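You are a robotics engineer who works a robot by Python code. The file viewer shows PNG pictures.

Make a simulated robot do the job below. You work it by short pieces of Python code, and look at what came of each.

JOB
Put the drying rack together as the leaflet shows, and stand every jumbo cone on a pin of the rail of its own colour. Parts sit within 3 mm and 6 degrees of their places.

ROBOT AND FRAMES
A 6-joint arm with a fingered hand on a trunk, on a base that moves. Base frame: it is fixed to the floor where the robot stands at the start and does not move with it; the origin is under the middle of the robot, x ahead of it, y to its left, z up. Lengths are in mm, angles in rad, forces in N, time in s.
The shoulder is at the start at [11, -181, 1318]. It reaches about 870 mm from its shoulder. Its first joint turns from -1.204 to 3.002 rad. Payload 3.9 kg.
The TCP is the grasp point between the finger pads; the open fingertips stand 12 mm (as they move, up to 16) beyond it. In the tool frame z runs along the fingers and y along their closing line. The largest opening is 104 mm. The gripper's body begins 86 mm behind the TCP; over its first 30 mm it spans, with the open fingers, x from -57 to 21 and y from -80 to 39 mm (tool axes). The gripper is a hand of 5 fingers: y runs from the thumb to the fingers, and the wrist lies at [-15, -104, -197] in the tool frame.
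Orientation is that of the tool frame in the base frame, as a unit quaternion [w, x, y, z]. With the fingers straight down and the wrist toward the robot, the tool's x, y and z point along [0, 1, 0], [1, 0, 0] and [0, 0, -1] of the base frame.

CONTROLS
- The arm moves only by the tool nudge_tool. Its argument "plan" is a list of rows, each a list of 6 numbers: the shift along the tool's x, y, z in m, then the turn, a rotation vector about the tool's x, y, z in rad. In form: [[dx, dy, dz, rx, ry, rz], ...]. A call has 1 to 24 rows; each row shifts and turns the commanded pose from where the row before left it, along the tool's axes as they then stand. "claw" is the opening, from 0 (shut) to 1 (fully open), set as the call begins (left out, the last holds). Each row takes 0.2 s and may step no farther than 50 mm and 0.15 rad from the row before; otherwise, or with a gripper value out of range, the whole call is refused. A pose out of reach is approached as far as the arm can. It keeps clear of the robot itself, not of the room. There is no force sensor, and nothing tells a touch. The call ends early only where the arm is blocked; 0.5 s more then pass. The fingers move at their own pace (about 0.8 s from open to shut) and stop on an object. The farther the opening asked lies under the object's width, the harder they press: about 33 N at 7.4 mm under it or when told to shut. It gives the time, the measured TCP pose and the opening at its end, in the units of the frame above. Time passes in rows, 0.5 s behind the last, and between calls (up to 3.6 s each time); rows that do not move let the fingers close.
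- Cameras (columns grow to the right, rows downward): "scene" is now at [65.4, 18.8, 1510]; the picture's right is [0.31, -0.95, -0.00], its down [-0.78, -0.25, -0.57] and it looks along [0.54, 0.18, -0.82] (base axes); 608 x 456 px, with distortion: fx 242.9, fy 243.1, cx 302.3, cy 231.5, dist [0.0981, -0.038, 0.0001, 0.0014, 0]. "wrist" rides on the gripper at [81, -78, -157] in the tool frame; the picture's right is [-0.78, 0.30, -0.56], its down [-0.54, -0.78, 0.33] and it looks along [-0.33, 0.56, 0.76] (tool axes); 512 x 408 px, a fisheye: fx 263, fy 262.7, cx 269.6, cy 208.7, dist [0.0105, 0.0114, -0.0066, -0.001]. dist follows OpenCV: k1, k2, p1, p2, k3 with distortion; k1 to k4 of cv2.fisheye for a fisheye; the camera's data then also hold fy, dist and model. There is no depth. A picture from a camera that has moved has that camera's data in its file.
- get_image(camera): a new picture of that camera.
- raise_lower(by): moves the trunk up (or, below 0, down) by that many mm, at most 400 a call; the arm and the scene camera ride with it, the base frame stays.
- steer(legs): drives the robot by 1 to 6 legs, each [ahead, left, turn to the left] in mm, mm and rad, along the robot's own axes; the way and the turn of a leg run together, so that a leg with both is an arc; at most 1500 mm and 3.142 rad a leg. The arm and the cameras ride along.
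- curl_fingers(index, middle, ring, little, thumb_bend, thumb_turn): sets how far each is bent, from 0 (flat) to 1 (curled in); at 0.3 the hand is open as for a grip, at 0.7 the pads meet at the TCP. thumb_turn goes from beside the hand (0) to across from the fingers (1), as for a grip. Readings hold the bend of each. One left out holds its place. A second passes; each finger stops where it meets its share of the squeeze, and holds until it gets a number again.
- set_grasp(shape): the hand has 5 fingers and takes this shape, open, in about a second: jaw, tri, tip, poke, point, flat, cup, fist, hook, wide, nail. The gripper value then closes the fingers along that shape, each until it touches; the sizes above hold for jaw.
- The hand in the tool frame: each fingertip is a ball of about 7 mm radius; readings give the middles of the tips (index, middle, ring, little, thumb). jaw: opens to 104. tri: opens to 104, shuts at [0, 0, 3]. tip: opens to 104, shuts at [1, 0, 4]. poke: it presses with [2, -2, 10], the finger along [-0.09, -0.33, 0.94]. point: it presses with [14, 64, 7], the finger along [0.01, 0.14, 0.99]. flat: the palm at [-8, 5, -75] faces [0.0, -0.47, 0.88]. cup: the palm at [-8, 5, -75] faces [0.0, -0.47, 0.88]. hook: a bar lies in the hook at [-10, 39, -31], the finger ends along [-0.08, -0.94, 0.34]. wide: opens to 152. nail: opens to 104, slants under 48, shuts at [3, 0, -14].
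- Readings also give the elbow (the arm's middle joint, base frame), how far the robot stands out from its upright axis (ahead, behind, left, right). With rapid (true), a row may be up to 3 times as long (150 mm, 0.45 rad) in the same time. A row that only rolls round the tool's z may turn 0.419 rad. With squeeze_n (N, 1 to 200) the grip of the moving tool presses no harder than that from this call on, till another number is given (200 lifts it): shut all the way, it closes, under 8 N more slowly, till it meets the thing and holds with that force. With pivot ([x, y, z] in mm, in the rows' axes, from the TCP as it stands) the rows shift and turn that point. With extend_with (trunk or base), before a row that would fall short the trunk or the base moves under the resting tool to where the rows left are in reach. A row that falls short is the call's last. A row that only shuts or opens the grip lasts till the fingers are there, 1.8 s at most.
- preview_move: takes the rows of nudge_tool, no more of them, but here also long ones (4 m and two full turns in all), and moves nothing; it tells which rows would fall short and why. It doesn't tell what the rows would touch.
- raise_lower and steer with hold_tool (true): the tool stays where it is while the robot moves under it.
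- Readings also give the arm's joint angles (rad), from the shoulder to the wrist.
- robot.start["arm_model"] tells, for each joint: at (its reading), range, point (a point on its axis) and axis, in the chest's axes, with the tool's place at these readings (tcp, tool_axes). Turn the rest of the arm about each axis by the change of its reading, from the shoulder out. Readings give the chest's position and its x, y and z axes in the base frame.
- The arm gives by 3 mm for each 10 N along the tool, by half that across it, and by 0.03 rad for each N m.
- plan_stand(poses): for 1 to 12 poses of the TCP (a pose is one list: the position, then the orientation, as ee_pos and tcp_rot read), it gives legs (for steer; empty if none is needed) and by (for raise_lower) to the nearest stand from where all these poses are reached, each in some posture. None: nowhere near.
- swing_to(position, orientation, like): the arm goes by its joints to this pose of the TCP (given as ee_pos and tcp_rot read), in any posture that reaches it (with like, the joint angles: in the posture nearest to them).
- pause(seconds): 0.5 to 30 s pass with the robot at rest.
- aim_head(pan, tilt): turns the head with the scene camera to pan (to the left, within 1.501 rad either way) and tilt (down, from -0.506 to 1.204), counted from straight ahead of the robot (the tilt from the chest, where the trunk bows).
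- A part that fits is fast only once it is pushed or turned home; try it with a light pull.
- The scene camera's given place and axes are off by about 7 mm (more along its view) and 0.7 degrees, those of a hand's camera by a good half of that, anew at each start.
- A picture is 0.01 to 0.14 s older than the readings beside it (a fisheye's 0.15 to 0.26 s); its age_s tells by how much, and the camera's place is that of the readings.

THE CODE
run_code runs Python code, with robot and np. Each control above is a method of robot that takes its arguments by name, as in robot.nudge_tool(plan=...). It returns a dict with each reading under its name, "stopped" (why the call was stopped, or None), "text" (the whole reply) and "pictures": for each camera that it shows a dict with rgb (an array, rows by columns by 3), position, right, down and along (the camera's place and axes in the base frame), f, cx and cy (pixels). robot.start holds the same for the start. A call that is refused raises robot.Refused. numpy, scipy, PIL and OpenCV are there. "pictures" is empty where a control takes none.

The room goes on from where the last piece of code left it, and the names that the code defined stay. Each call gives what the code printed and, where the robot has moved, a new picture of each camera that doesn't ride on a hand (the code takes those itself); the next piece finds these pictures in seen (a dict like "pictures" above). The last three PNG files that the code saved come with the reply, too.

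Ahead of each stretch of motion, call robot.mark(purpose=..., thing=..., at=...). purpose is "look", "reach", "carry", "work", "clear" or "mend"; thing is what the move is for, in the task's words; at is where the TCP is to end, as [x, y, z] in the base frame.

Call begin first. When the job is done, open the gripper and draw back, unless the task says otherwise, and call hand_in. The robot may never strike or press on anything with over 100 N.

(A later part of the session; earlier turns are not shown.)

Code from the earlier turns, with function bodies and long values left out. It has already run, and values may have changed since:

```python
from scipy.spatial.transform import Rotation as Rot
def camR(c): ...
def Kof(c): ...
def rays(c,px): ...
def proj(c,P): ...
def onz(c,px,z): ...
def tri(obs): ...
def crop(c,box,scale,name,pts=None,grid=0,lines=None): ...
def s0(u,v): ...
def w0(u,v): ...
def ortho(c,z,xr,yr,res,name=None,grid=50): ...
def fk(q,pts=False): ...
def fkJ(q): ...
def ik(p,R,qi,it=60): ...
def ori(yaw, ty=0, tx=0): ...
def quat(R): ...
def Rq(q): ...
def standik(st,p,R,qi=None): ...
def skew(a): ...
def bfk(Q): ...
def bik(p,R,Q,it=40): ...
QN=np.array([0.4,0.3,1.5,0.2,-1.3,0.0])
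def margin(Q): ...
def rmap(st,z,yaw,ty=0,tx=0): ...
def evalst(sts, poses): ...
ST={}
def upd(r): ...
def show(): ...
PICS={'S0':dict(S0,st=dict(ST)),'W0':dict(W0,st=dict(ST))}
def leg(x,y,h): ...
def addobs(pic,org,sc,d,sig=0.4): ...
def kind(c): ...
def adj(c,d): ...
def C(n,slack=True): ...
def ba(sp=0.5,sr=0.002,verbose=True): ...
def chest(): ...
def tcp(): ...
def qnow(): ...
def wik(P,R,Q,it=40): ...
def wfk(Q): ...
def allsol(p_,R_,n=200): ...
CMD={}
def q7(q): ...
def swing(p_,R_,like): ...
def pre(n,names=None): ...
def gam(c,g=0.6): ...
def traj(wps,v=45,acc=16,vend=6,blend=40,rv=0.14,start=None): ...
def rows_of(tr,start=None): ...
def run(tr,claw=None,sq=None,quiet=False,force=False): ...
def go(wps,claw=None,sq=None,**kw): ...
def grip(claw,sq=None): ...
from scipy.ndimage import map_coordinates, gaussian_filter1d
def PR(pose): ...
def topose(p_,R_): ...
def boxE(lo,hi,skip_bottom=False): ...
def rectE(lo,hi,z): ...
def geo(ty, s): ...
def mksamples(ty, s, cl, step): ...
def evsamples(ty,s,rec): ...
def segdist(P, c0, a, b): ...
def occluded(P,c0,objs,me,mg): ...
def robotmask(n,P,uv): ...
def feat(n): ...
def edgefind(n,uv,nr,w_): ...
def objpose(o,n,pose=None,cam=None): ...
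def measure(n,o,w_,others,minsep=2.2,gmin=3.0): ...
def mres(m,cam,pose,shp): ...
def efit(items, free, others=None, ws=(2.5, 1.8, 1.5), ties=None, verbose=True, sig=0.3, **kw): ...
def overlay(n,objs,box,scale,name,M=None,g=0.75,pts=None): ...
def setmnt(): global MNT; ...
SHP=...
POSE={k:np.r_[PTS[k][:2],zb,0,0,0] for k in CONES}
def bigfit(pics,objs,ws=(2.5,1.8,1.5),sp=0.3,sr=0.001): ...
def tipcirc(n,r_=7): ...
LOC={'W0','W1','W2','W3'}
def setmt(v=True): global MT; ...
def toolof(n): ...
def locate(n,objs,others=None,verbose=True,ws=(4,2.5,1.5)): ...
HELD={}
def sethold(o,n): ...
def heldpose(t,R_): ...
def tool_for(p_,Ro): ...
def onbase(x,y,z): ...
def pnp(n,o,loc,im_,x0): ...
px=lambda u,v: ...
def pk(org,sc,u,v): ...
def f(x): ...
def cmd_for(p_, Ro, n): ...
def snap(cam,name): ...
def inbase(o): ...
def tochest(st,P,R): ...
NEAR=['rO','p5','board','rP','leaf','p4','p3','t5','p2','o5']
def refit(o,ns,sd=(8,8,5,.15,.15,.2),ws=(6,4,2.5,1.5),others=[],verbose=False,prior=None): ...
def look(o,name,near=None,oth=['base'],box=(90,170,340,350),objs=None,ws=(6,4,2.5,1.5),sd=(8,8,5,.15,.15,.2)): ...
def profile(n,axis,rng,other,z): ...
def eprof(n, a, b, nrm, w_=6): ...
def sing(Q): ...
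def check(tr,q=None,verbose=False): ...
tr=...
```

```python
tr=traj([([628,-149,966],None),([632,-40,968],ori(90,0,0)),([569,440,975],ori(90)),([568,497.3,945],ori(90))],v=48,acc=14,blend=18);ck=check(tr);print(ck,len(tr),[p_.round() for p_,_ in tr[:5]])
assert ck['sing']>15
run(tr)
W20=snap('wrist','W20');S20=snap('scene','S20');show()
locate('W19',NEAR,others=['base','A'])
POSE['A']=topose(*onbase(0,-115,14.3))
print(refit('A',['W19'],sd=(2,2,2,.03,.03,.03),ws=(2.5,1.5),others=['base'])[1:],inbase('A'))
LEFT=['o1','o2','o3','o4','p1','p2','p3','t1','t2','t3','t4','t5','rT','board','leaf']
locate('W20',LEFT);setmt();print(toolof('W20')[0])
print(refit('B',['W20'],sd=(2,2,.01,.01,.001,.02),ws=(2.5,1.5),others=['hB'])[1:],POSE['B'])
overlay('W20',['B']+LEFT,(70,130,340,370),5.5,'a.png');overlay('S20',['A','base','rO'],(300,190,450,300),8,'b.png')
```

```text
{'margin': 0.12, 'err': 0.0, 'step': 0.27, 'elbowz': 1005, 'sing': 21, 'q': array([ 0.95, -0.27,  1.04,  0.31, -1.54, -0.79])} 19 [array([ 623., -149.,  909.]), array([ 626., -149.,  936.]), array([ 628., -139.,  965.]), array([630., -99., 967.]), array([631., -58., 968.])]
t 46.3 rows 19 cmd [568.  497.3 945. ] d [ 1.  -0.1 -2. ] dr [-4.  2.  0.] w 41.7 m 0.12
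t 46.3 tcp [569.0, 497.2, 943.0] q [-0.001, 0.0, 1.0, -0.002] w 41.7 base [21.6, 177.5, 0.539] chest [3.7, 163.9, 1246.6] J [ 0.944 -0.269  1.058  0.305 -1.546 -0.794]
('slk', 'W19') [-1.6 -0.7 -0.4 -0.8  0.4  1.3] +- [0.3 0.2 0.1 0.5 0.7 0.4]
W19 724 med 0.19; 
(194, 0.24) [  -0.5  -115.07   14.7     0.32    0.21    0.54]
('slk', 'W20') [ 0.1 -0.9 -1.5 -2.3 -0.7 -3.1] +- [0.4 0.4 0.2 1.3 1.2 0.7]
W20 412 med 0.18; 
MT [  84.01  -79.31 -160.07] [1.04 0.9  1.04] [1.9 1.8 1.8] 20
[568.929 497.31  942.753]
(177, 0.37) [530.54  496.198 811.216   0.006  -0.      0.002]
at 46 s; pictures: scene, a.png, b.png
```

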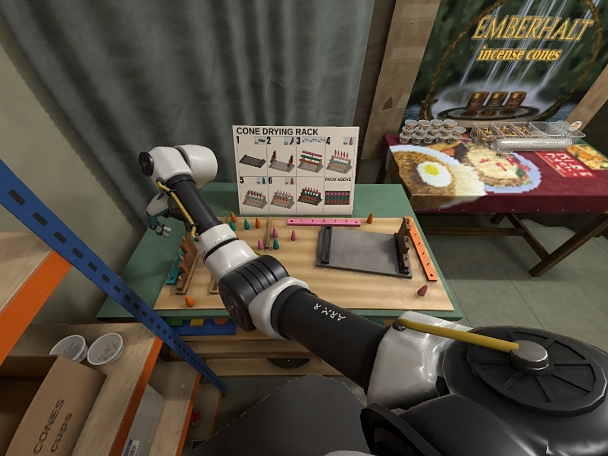

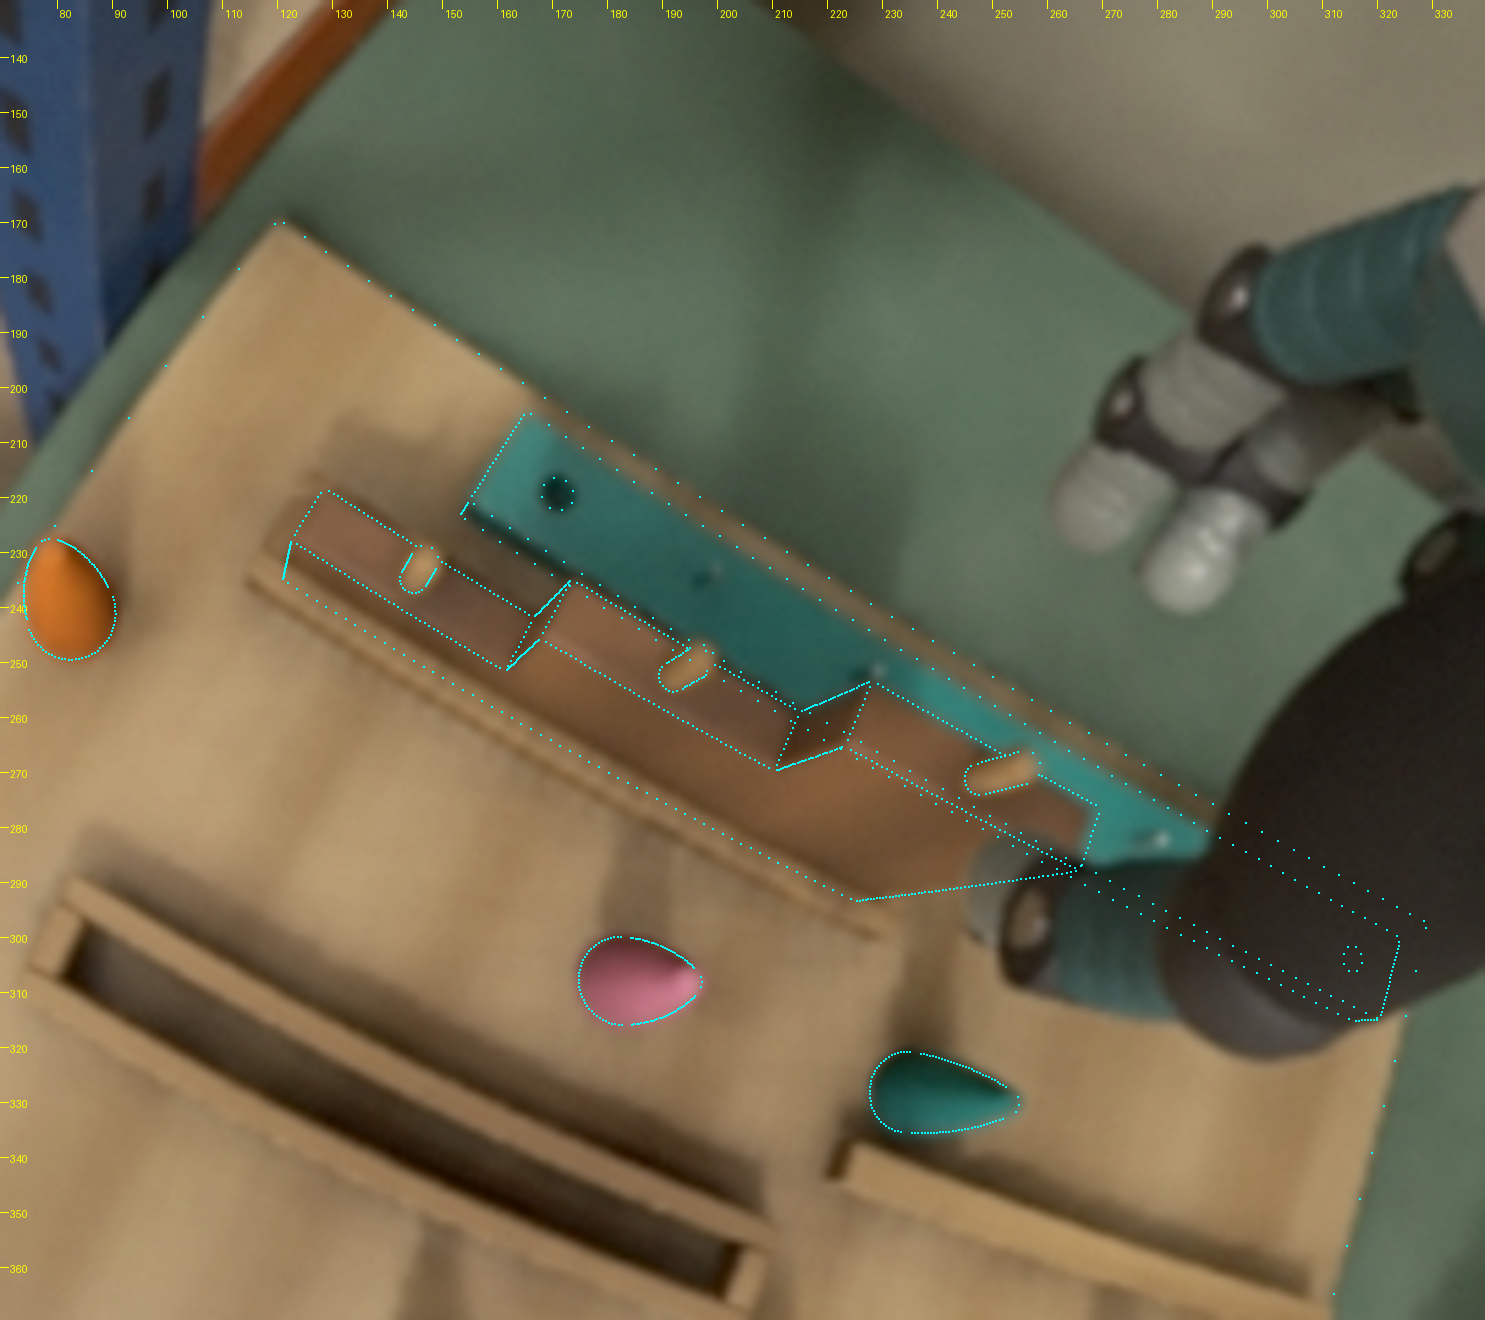

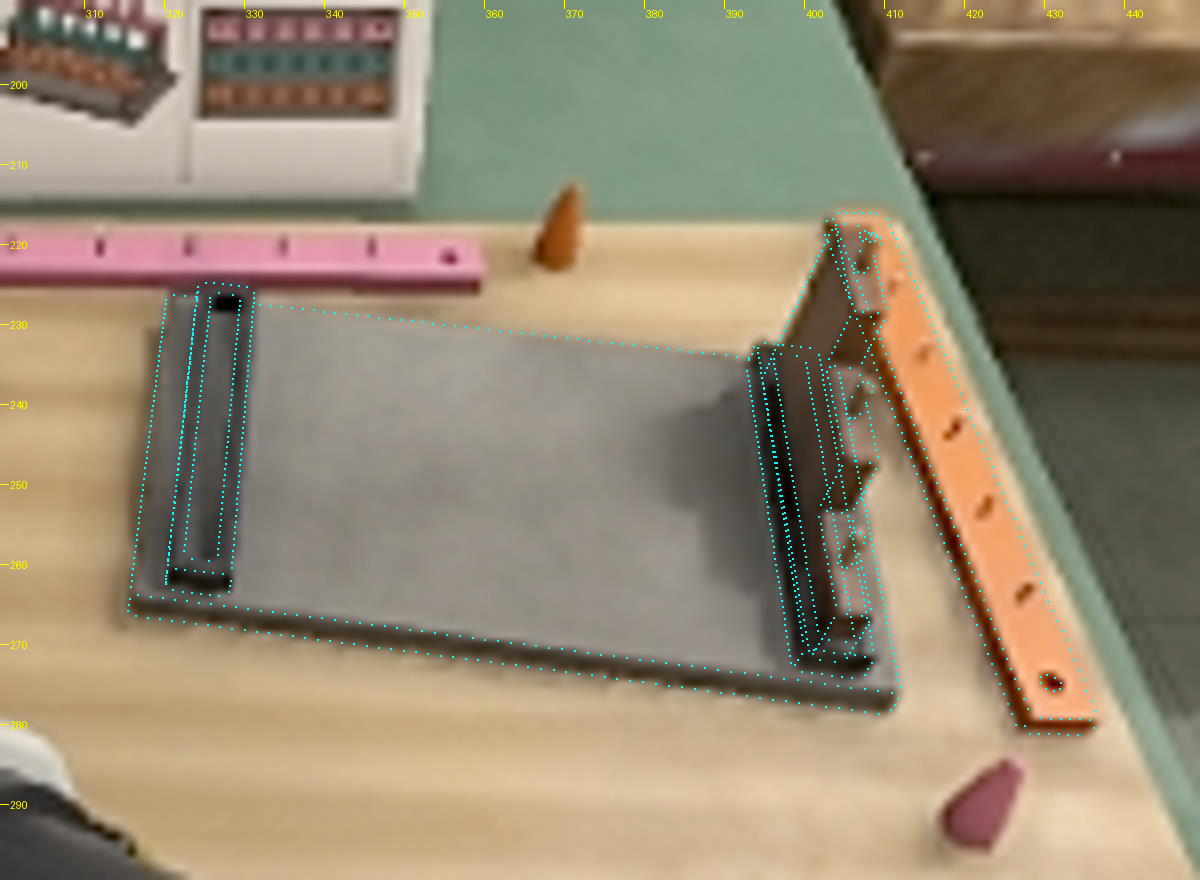

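```python
go([([567,498,887.5],ori(90))],v=25,acc=10,vend=4)
grip(0,sq=12)
W21=snap('wrist','W21');locate('W21',LEFT,verbose=False)
print(refit('B',['W21'],sd=(2,2,.5,.03,.01,.02),ws=(2.5,1.5),others=['hB'])[1:],POSE['B']);sethold('B','W21');print(HELD)
pT,RT=cmd_for(*onbase(0,115,28.6+12),'W21');print(pT)
tr=traj([(CMD['p']+[0,0,20],None),([567,494,962],None),([pT[0]-6,pT[1]+60,960],RT),(pT,RT)],v=36,acc=8,vend=3,blend=30);ck=check(tr);print(ck,len(tr))
print([p_.round() for p_,_ in tr])
robot.mark(purpose='carry',thing='second side',at=[float(v) for v in pT-[0,0,26]])
run(tr);print(ST['fingertips'])
MID=['p2','p3','p4','t5','t2','t4','o2','o4','rP','board','leaf']
look('B','W22',near=MID,ws=(8,6,4,2.5,1.5))
```

```text
t 47.8 rows 5 cmd [567.  498.  887.5] d [-0.1 -0.2 -2.4] dr [-4.  2.  0.] w 41.7 m 0.14
t 49.7 w 7.5 tips [[8.6, 9.6, 3.9], [-7.6, 9.3, 4.0], [-25.3, -7.4, -56.2], [-36.3, -8.0, -62.0], [1.2, -14.2, 3.9]] d [-0.2  0.1 -2.2]
(191, 0.29) [530.779 496.105 810.27    0.01   -0.001  -0.003]
{'o': 'B', 'p': array([37.677, -0.109, 74.621]), 'R': array([[-1.   , -0.006,  0.002],
       [-0.006,  1.   , -0.017],
       [-0.002, -0.017, -1.   ]])}
[654.954  79.533 929.008]
{'margin': 0.14, 'err': 0.0, 'step': 0.1, 'elbowz': 1013, 'sing': 67, 'q': array([ 0.48,  0.79,  1.53,  1.27, -1.57, -0.81])} 19
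[array([567., 498., 895.]), array([567., 498., 910.]), array([567., 496., 933.]), array([569., 487., 956.]), array([575., 460., 962.]), array([583., 427., 962.]), array([590., 393., 961.]), array([598., 360., 961.]), array([606., 327., 961.]), array([613., 294., 961.]), array([621., 261., 961.]), array([629., 227., 960.]), array([636., 194., 960.]), array([644., 161., 960.]), array([650., 130., 954.]), array([652., 107., 943.]), array([654.,  91., 935.]), array([655.,  82., 930.]), array([655.,  80., 929.])]
t 54.3 rows 19 cmd [655.   79.5 929. ] d [ 0.9 -1.  -0.5] dr [2. 4. 1.] w 5.7 m 0.14
[[8.2, 9.5, 4.0], [-7.6, 9.3, 4.0], [-25.3, -3.7, -66.1], [-37.2, -5.4, -69.8], [-1.5, -12.4, 3.2]]
W22 fit 246 0.17 in base [  3.38 115.22  39.61  -0.11  -2.24   0.43] moved in hand [ 4.1  0.  -2.3 -0.6 -2.4  0.4]
at 54 s; pictures: scene, a.png
```

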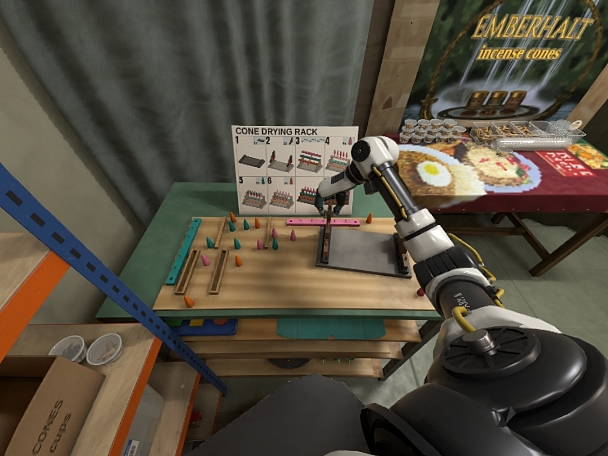

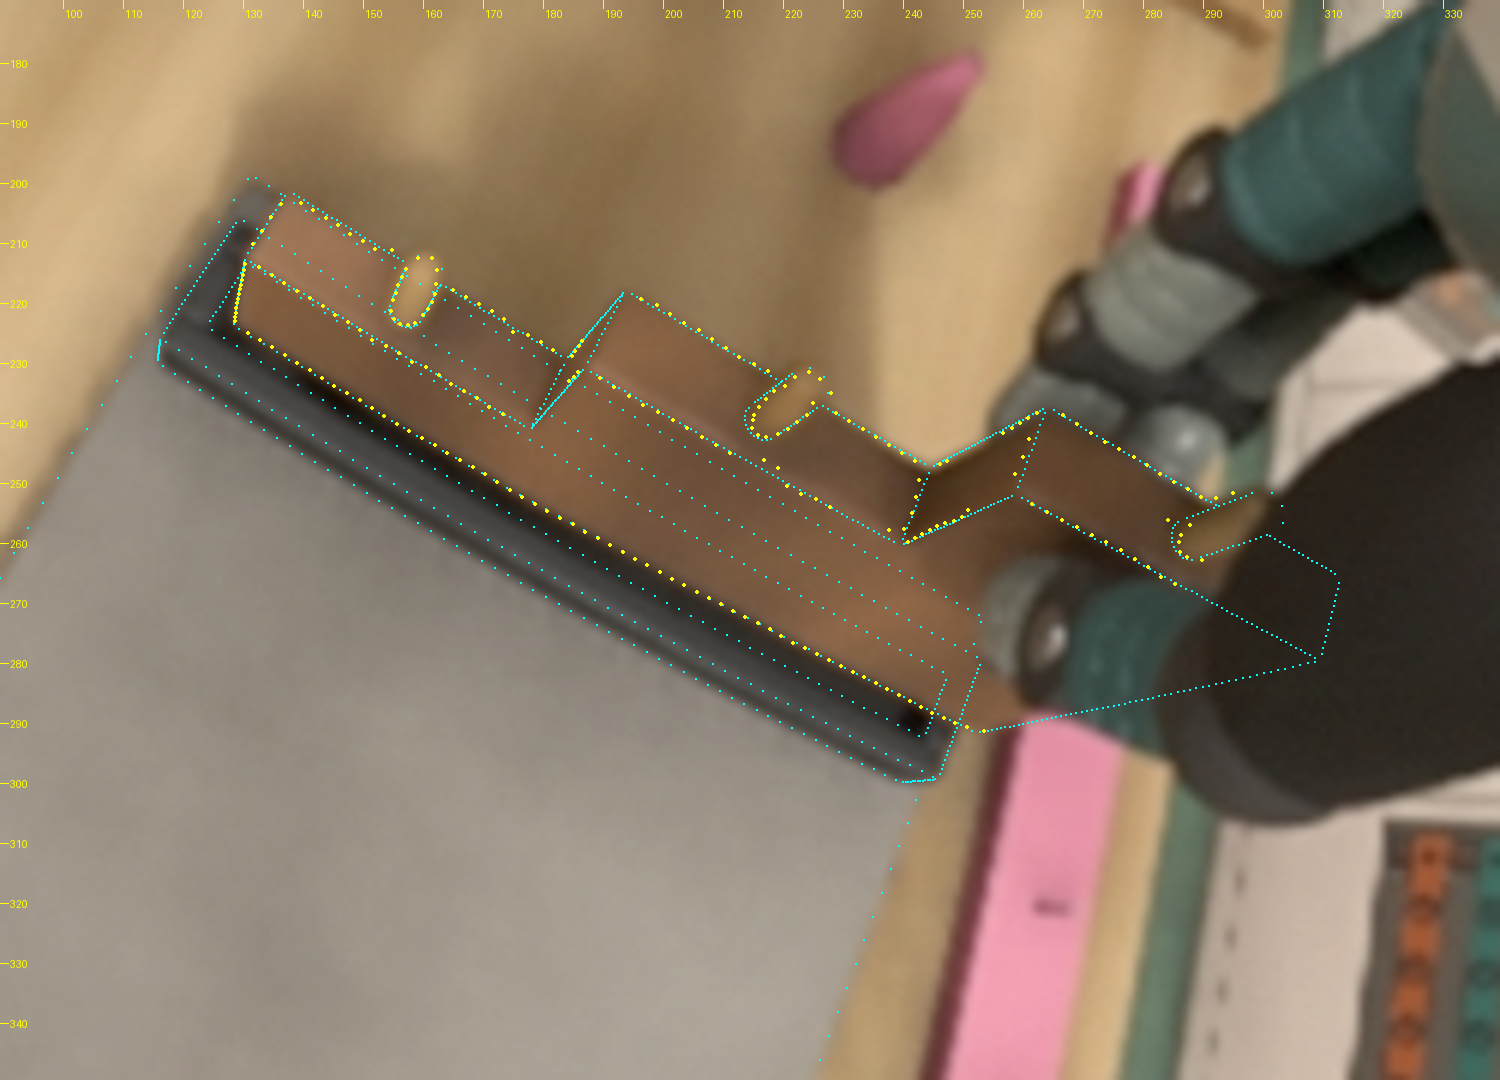

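```python
b0=POSE['base'].copy()
M,sd=efit([('W22','base')],{('pose','base'):(b0,[.7,.7,.01,1e-5,1e-5,.003])},['A','B'],ws=(1.2,1.0));print(POSE['base']-b0,inbase('B'))
pT,RT=cmd_for(*onbase(0,115,31),'W22')
go([(pT,RT)],v=5,acc=3,vend=1.5,rv=0.04);print(ST['fingertips'])
look('B','W23',near=MID,ws=(4,2.5,1.5))
```

```text
('pose', 'base') [ 602.1  -31.7  811.2   -0.     0.  -148.8] +- [0.1 0.1 0.  0.  0.  1.3]
W22 250 med 0.42; 
[ 0.532 -0.448 -0.     0.    -0.     0.002] [  3.05 115.58  39.61  -0.11  -2.24   0.3 ]
t 55.6 rows 4 cmd [654.7  78.6 919. ] d [-0.8 -1.2 -0.7] dr [-5.  0.  5.] w 6.5 m 0.42
[[8.6, 9.3, 4.6], [-9.8, 8.2, 2.7], [-25.3, -3.7, -66.1], [-37.2, -5.4, -69.8], [-0.6, -13.8, 3.1]]
W23 fit 239 0.19 in base [  0.12 115.54  31.7   -0.12  -0.74  -0.1 ] moved in hand [ 0.4  0.1  0.1  0.1 -0.6 -0.2]
at 56 s; pictures: scene, a.png
```

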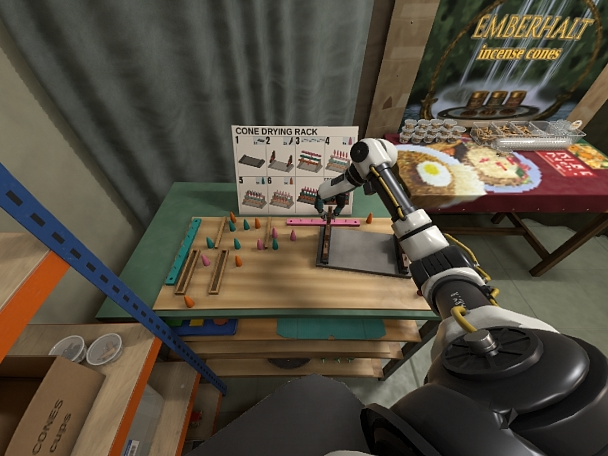

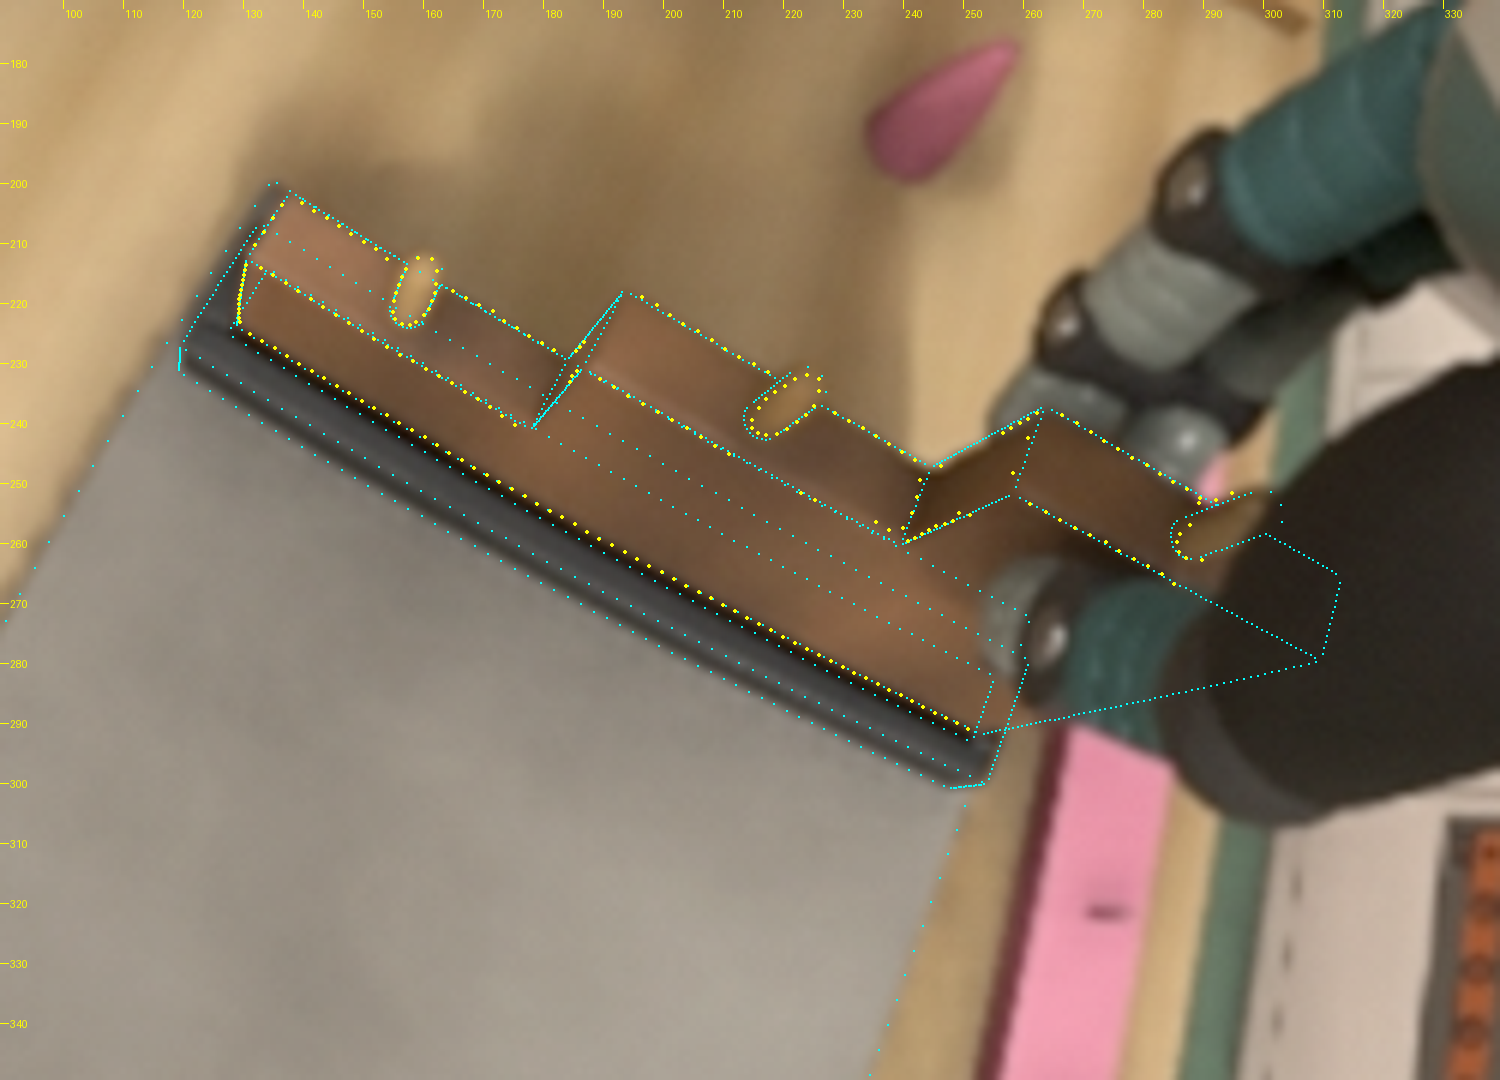

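```python
p1_,R1_=cmd_for(*onbase(0,115,29.5),'W23')
robot.mark(purpose='work',thing='second side',at=[float(v) for v in p1_-[0,0,15]])
go([(p1_,R1_),(p1_-[0,0,19],R1_)],v=3,acc=2,vend=2,rv=0.04,blend=0.5);print(ST['fingertips'])
look('B','W24',near=MID,ws=(4,2.5,1.5))
```

```text
t 57.7 rows 8 cmd [655.5  77.9 897.3] d [2.6 0.4 5. ] dr [-4. -1.  5.] w 7.4 m 0.41
[[7.3, 8.8, 2.8], [-7.8, 7.7, 2.8], [-25.3, -3.7, -66.1], [-37.2, -5.4, -69.8], [0.7, -14.1, 2.8]]
W24 fit 183 0.22 in base [  4.4  115.9   20.29  -0.11  -5.29   0.17] moved in hand [ 3.5  0.2  4.2 -0.2 -5.3  0. ]
at 58 s; pictures: scene, a.png
```

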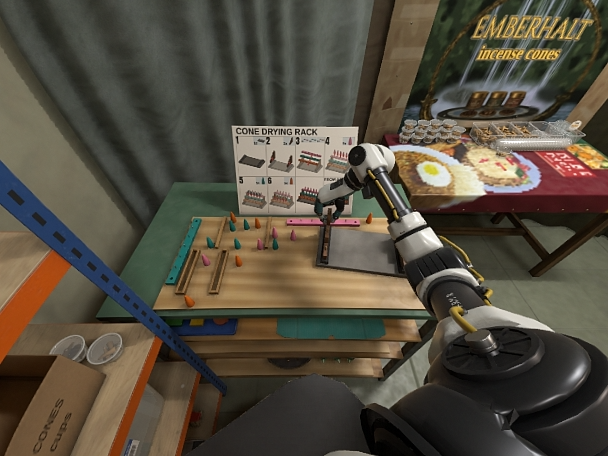

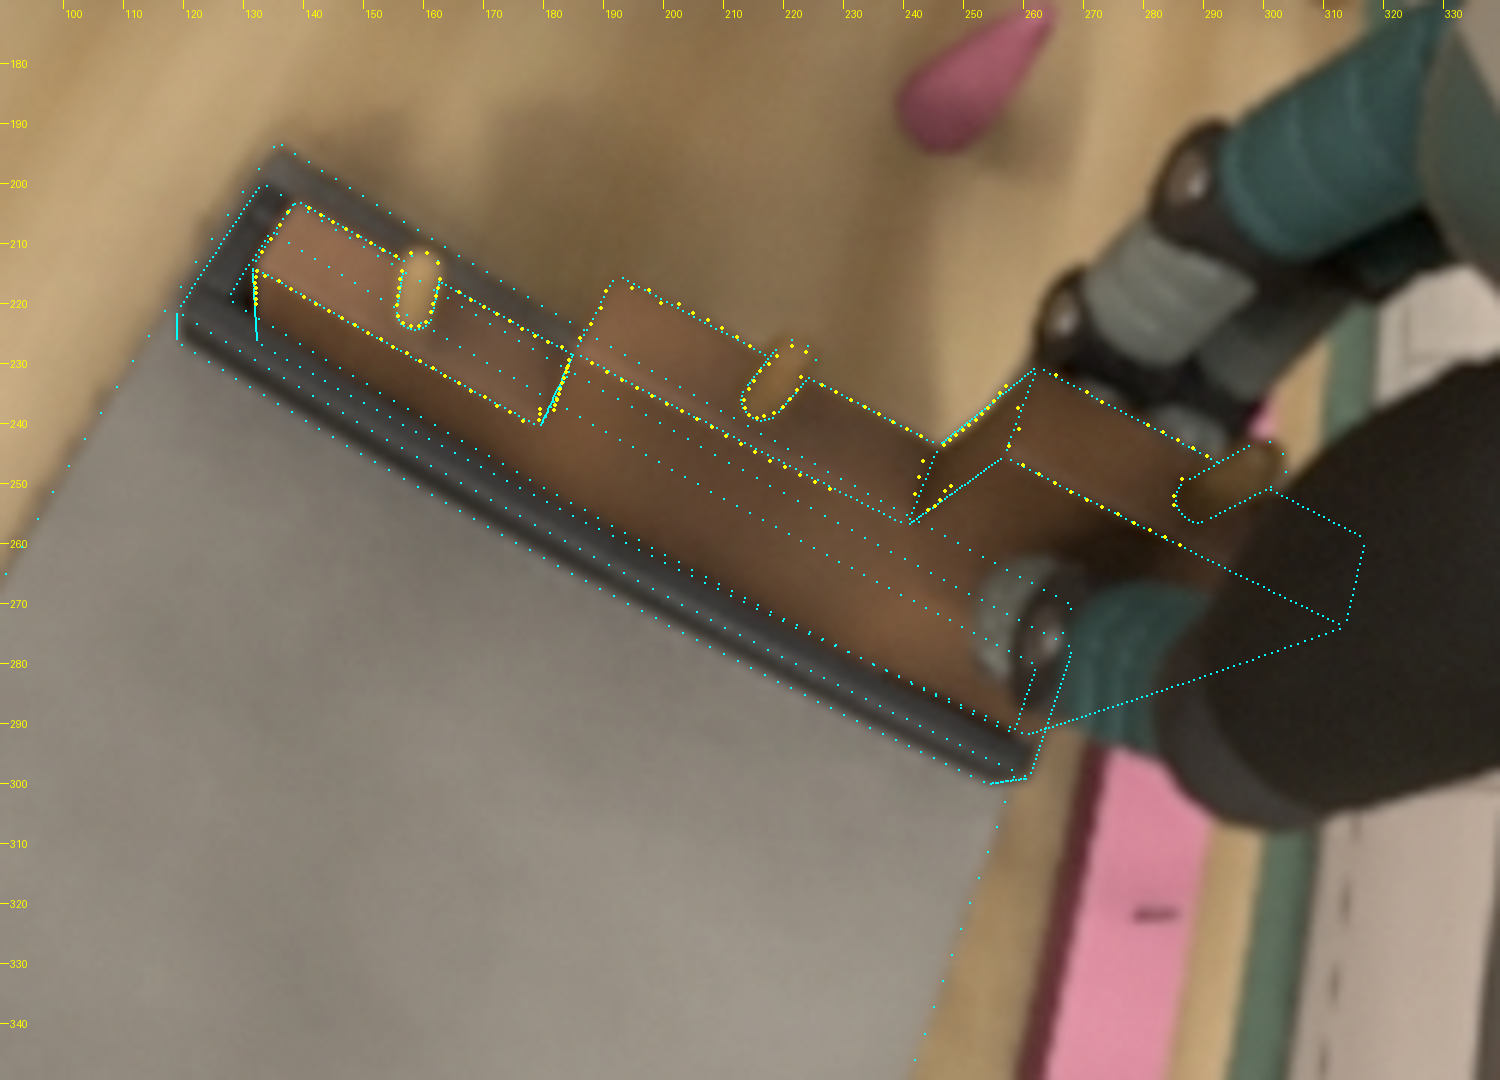

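```python
def onb(x,y,z,pitch=0,yaw=0):
    p_,R_=onbase(x,y,z);return p_,R_@Rot.from_euler('zy',[yaw,pitch],degrees=True).as_matrix()
off=toolof('W23')[0]-PICS['W23']['cmd'][0];offR=toolof('W23')[1]@PICS['W23']['cmd'][1].T;print(off)
def cmd_free(p_,Ro):
    tn,Rn=tool_for(p_,Ro);return tn-off,offR.T@Rn
robot.mark(purpose='mend',thing='second side',at=[float(v) for v in cmd_free(*onb(-0.5,115,20))[0]])
go([cmd_free(*onb(2,115,26.5,-3.5)),cmd_free(*onb(-0.8,115,26.5,-3)),cmd_free(*onb(-0.8,115,21,0))],v=3,acc=3,vend=2,rv=0.03,blend=0.5);print(ST['fingertips'])
look('B','W25',near=MID,ws=(4,2.5,1.5))
```

```text
[ 0.603 -0.51  -0.815]
t 59.8 rows 8 cmd [657.5  77.2 900.3] d [-0.2  0.2  2.2] dr [-4.  4.  4.] w 7.3 m 0.35
[[7.3, 8.8, 2.8], [-7.8, 7.7, 2.8], [-25.3, -3.7, -66.1], [-37.2, -5.4, -69.8], [0.7, -14.1, 2.8]]
W25 fit 194 0.24 in base [  3.39 115.38  22.4    0.45  -4.47  -0.11] moved in hand [ 4.9  0.2 -1.7  0.4 -4.6  0.1]
at 60 s; pictures: scene, a.png
```

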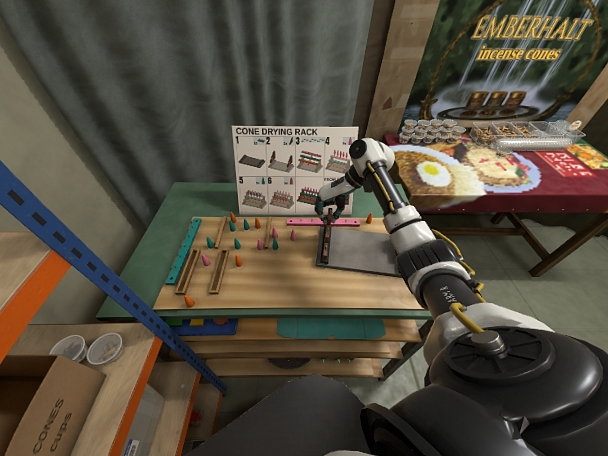

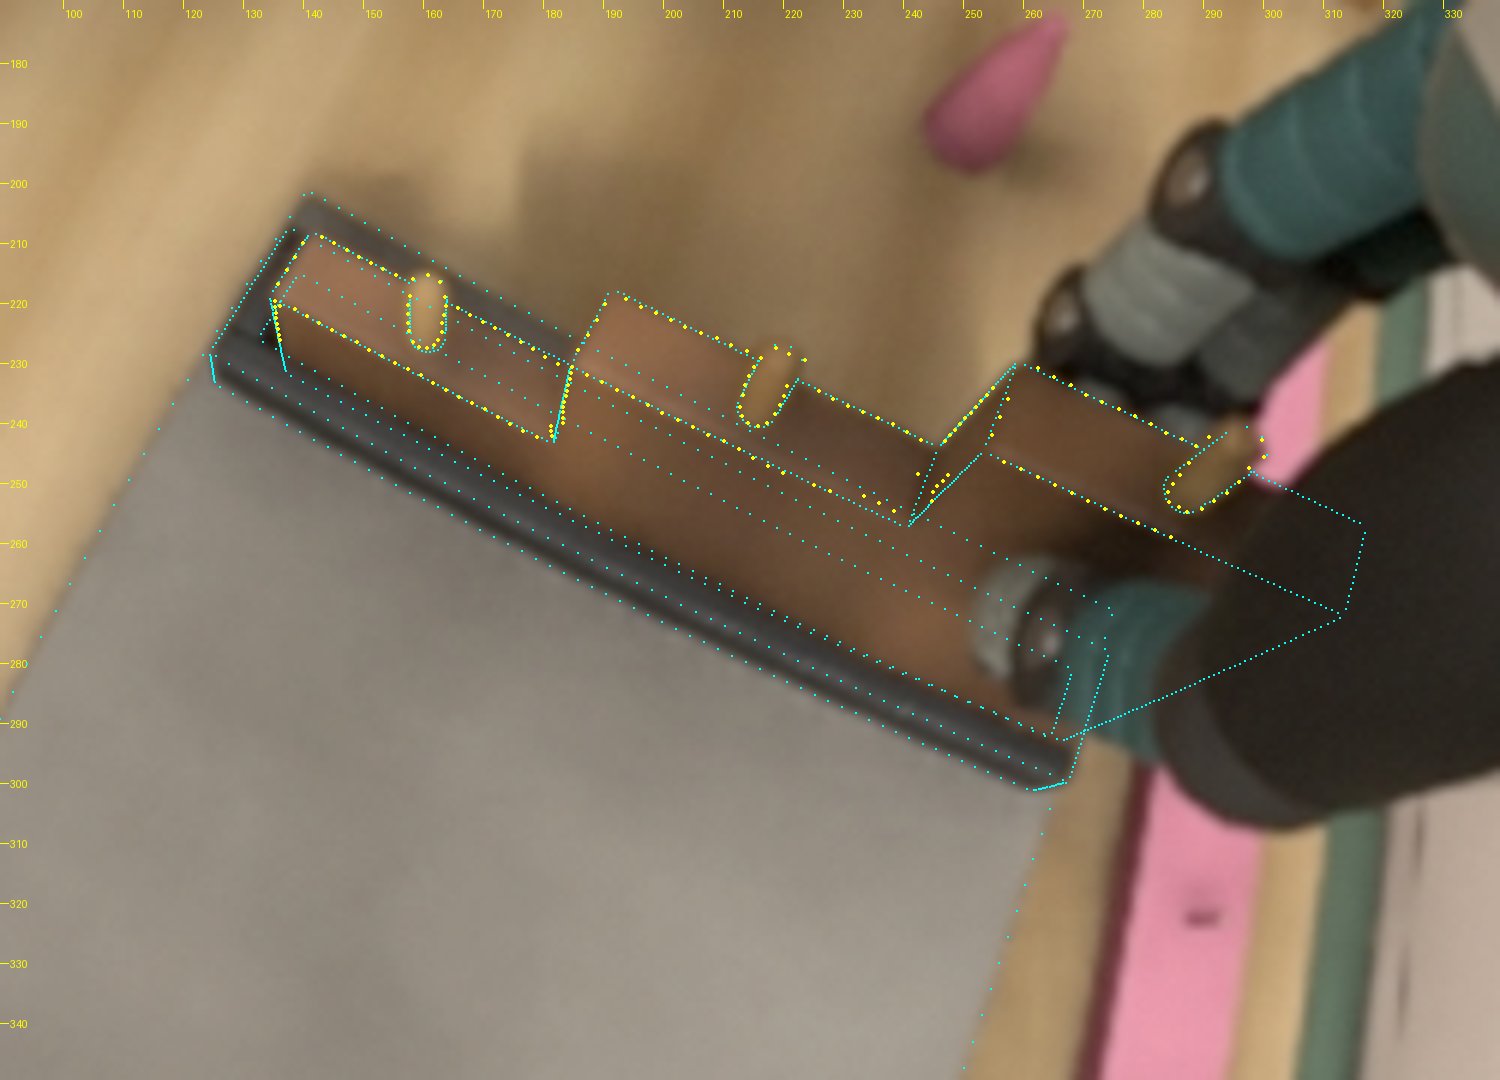

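```python
ex=PR(POSE['base'])[1][:,0]
p0_=CMD['p'].copy()
go([(p0_+[0,0,9.5],None),(p0_+[0,0,9.5]-3.5*ex,None)],v=4,acc=3,vend=2,blend=0.5);print(ST['fingertips'])
look('B','W26',near=MID,ws=(4,2.5,1.5))
```

```text
t 61.1 rows 5 cmd [654.   77.7 909.8] d [1.  0.4 0.1] dr [-2.  4. -0.] w 7.4 m 0.34
[[7.3, 8.8, 2.8], [-7.8, 7.7, 2.8], [-25.3, -3.7, -66.1], [-37.2, -5.4, -69.8], [-1.1, -13.6, 2.8]]
W26 fit 210 0.18 in base [  2.96 114.72  28.93  -0.17  -3.89  -0.39] moved in hand [-0.1 -0.7  0.  -0.6  0.5 -0.2]
at 61 s; pictures: scene, a.png
```

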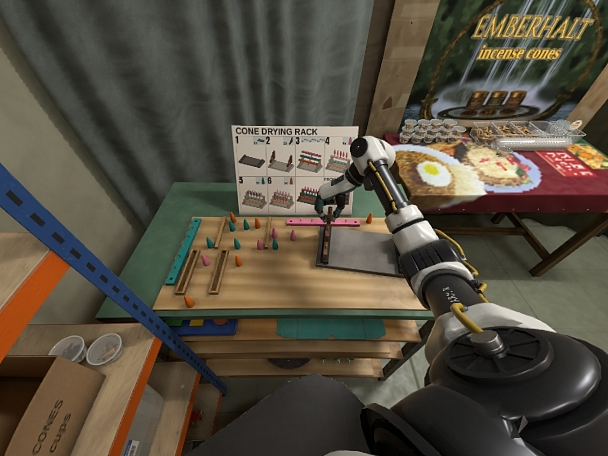

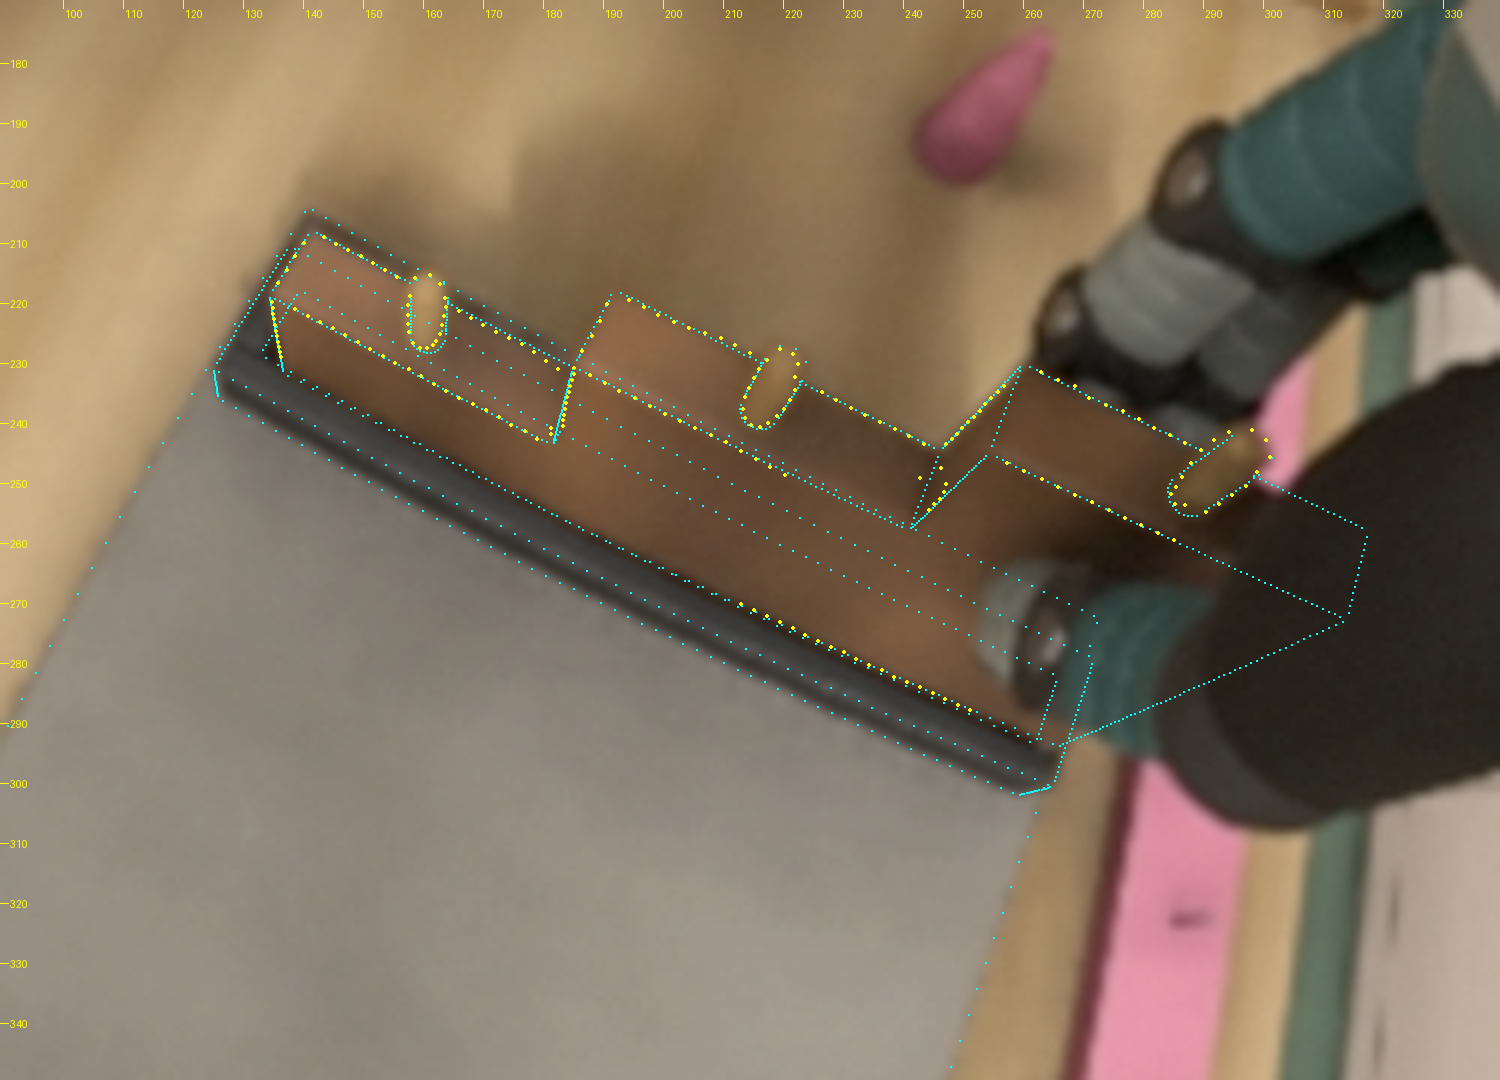

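```python
p0_=CMD['p'].copy()
go([(p0_-3.5*ex,None),(p0_-3.5*ex-[0,0,10],None)],v=2.5,acc=2.5,vend=2,blend=0.5);print(ST['fingertips'])
look('B','W27',near=MID,ws=(4,2.5,1.5))
```

```text
t 62.6 rows 6 cmd [650.5  78.2 899.8] d [ 4.4 -0.1 -0.7] dr [-4.  2. -2.] w 5.5 m 0.35
[[7.3, 8.8, 2.8], [-7.8, 7.7, 2.8], [-25.3, -3.7, -66.1], [-37.2, -5.4, -69.8], [-2.6, -13.9, 3.1]]
W27 fit 182 0.21 in base [  0.8  114.97  21.38   0.4   -4.03   0.18] moved in hand [ 1.1  0.2  0.   0.4 -0.1  0.6]
at 63 s; pictures: scene, a.png
```

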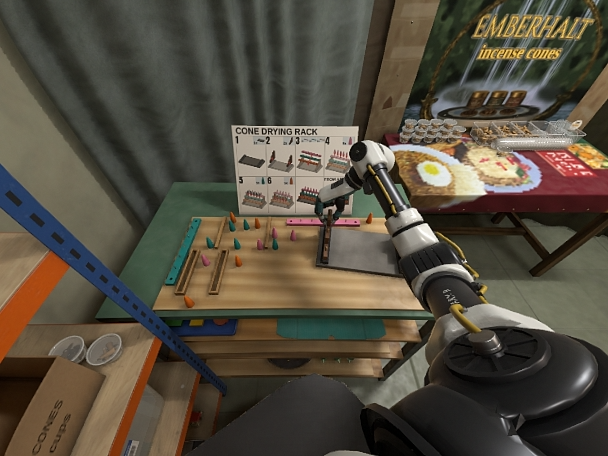

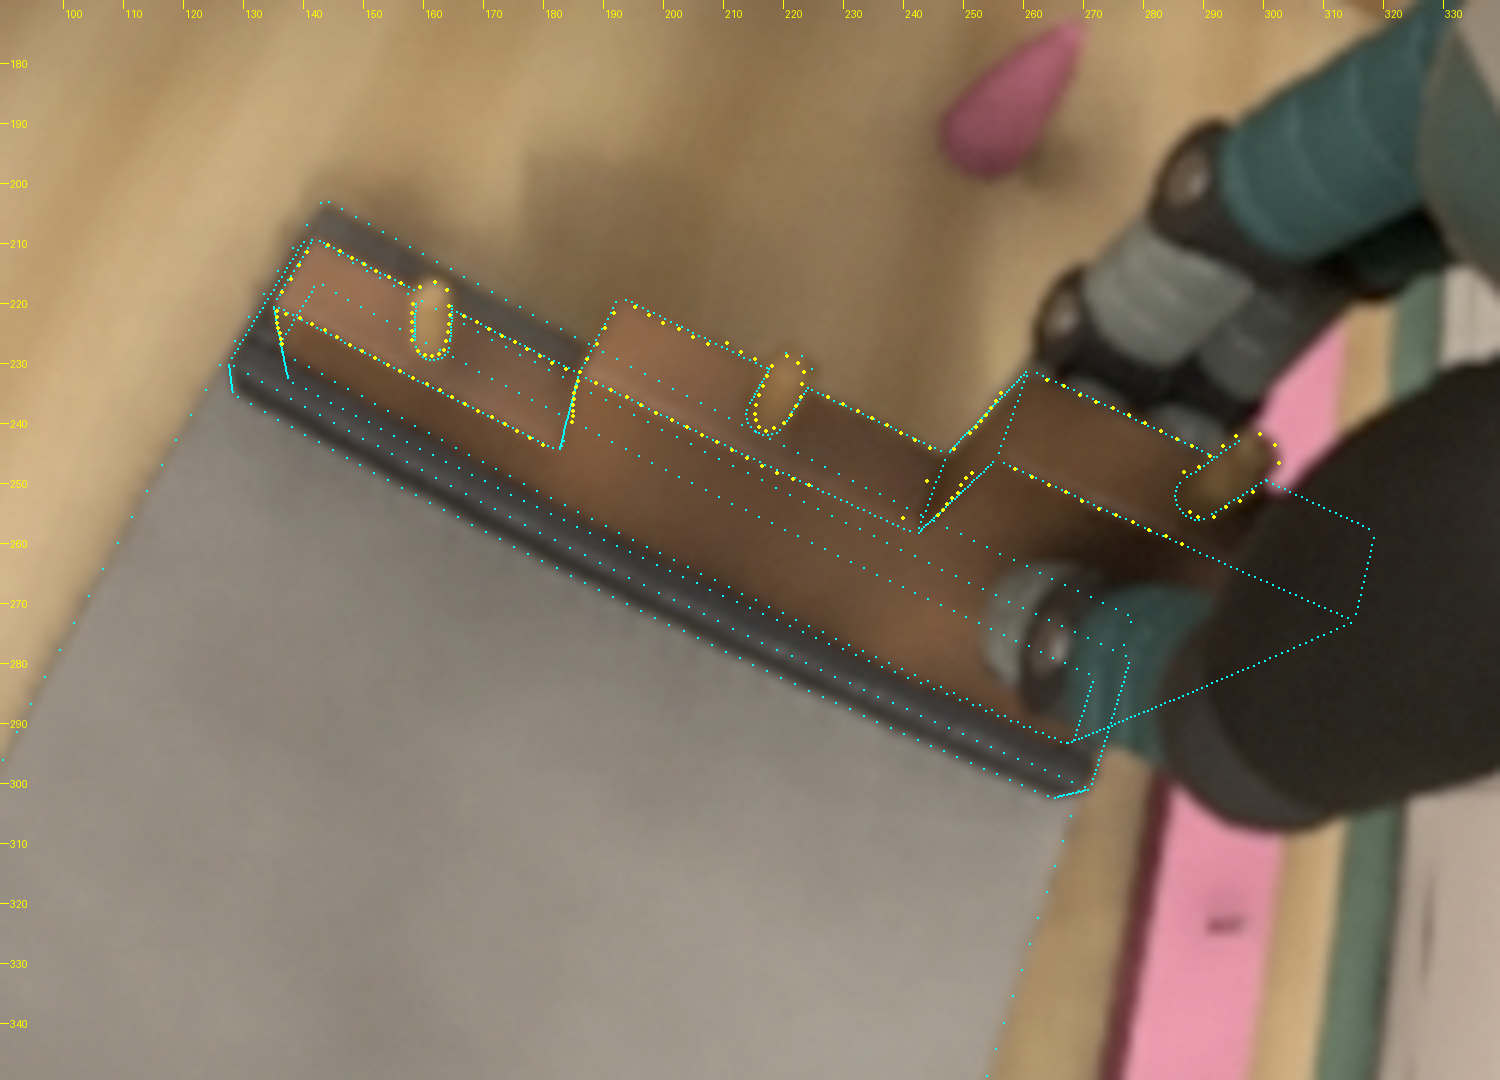

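```python
for n in sorted([k for k in LOC if 'cmd' in PICS[k]],key=lambda s_:int(s_[1:])):
    t,R_=toolof(n);cp,cR=PICS[n]['cmd'];print(n,cp.round(1),'vis',(t-cp).round(1),(Rot.from_matrix(R_@cR.T).as_rotvec()*1e3).round(0),'read',(np.array(PICS[n]['st']['ee_pos'])-cp).round(1))
robot.mark(purpose='work',thing='second side',at=[float(v) for v in cmd_for(*onb(0.3,115,14.3),'W27')[0]])
go([cmd_for(*onb(0.5,115,17.5,-1.5),'W27'),cmd_for(*onb(0.3,115,11.5,0),'W27')],v=2.5,acc=2.5,vend=2,rv=0.02,blend=1);print(ST['fingertips'])
look('B','W28',near=MID,ws=(4,2.5,1.5))
```

```text
W11 [ 624.6 -148.9  923.6] vis [ 1.5 -0.  -0.6] [-4.  4.  2.] read [ 2.4 -0.1 -1.8]
W12 [ 624.6 -148.9  923.6] vis [ 1.5  0.  -0.8] [-4.  4.  2.] read [ 2.3 -0.1 -1.8]
W13 [ 621.4 -149.   924.2] vis [-1.2  0.6  0.4] [ 2.  3. -2.] read [-0.6  0.3  0.1]
W14 [ 624.  -149.4  917.5] vis [0.1 0.8 0.1] [ 2. -1.  0.] read [ 1.5 -0.7  0. ]
W15 [ 622.6 -149.3  908.4] vis [ 0.4 -0.3 -0.2] [-3. -2.  4.] read [0.2 0.4 0.4]
W16 [ 622.6 -149.3  894.4] vis [-0.4 -0.2  6.1] [-2. -3.  4.] read [ 0.7 -0.6  5.3]
W17 [ 622.6 -149.3  890.4] vis [-1.6 -0.4  7.7] [-3. -2.  6.] read [-2.1 -1.   7.2]
W18 [ 622.6 -149.3  903.6] vis [ 0.2  0.2 -0.7] [-5. -0.  4.] read [0.8 0.2 0.5]
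W19 [ 622.4 -149.3  895.5] vis [-0.4  0.1  0.6] [-3. -1.  4.] read [-0.3 -0.4 -0.2]
W20 [568.  497.3 945. ] vis [ 0.9  0.  -2.2] [-9.  1.  2.] read [ 1.  -0.1 -2. ]
W21 [567.  498.  887.5] vis [ 1.5 -1.1 -2.7] [-7.  1.  3.] read [-0.2  0.1 -2.2]
W22 [655.   79.5 929. ] vis [ 1.  -1.5 -1.5] [2. 4. 4.] read [ 0.9 -1.  -0.5]
W23 [654.7  78.6 919. ] vis [ 0.6 -0.5 -0.8] [-3.  2.  5.] read [-0.8 -1.2 -0.7]
W24 [655.5  77.9 897.3] vis [1.6 0.1 4.8] [-2.  1.  8.] read [2.6 0.4 5. ]
W25 [657.5  77.2 900.3] vis [-0.  -0.4  2.2] [-2.  3.  2.] read [-0.2  0.2  2.2]
W26 [654.   77.7 909.8] vis [ 3.3 -0.8 -0.8] [-3.  4.  1.] read [1.  0.4 0.1]
W27 [650.5  78.2 899.8] vis [ 3.4 -0.9  1.6] [-1.  4.  0.] read [ 4.4 -0.1 -0.7]
t 64.3 rows 6 cmd [654.8  77.9 887.3] d [ 3.5 -0.5  2.8] dr [-3. -2. -1.] w 5.6 m 0.31
[[7.3, 8.8, 2.8], [-9.8, 8.4, 3.8], [-25.3, -3.7, -66.1], [-37.2, -5.4, -69.8], [-0.8, -12.8, 3.1]]
W28 fit 173 0.19 in base [  0.16 115.19  14.54   0.47  -0.33  -0.12] moved in hand [ 0.3  0.3  1.   0.4  0.1 -0.1]
at 64 s; pictures: scene, a.png
```

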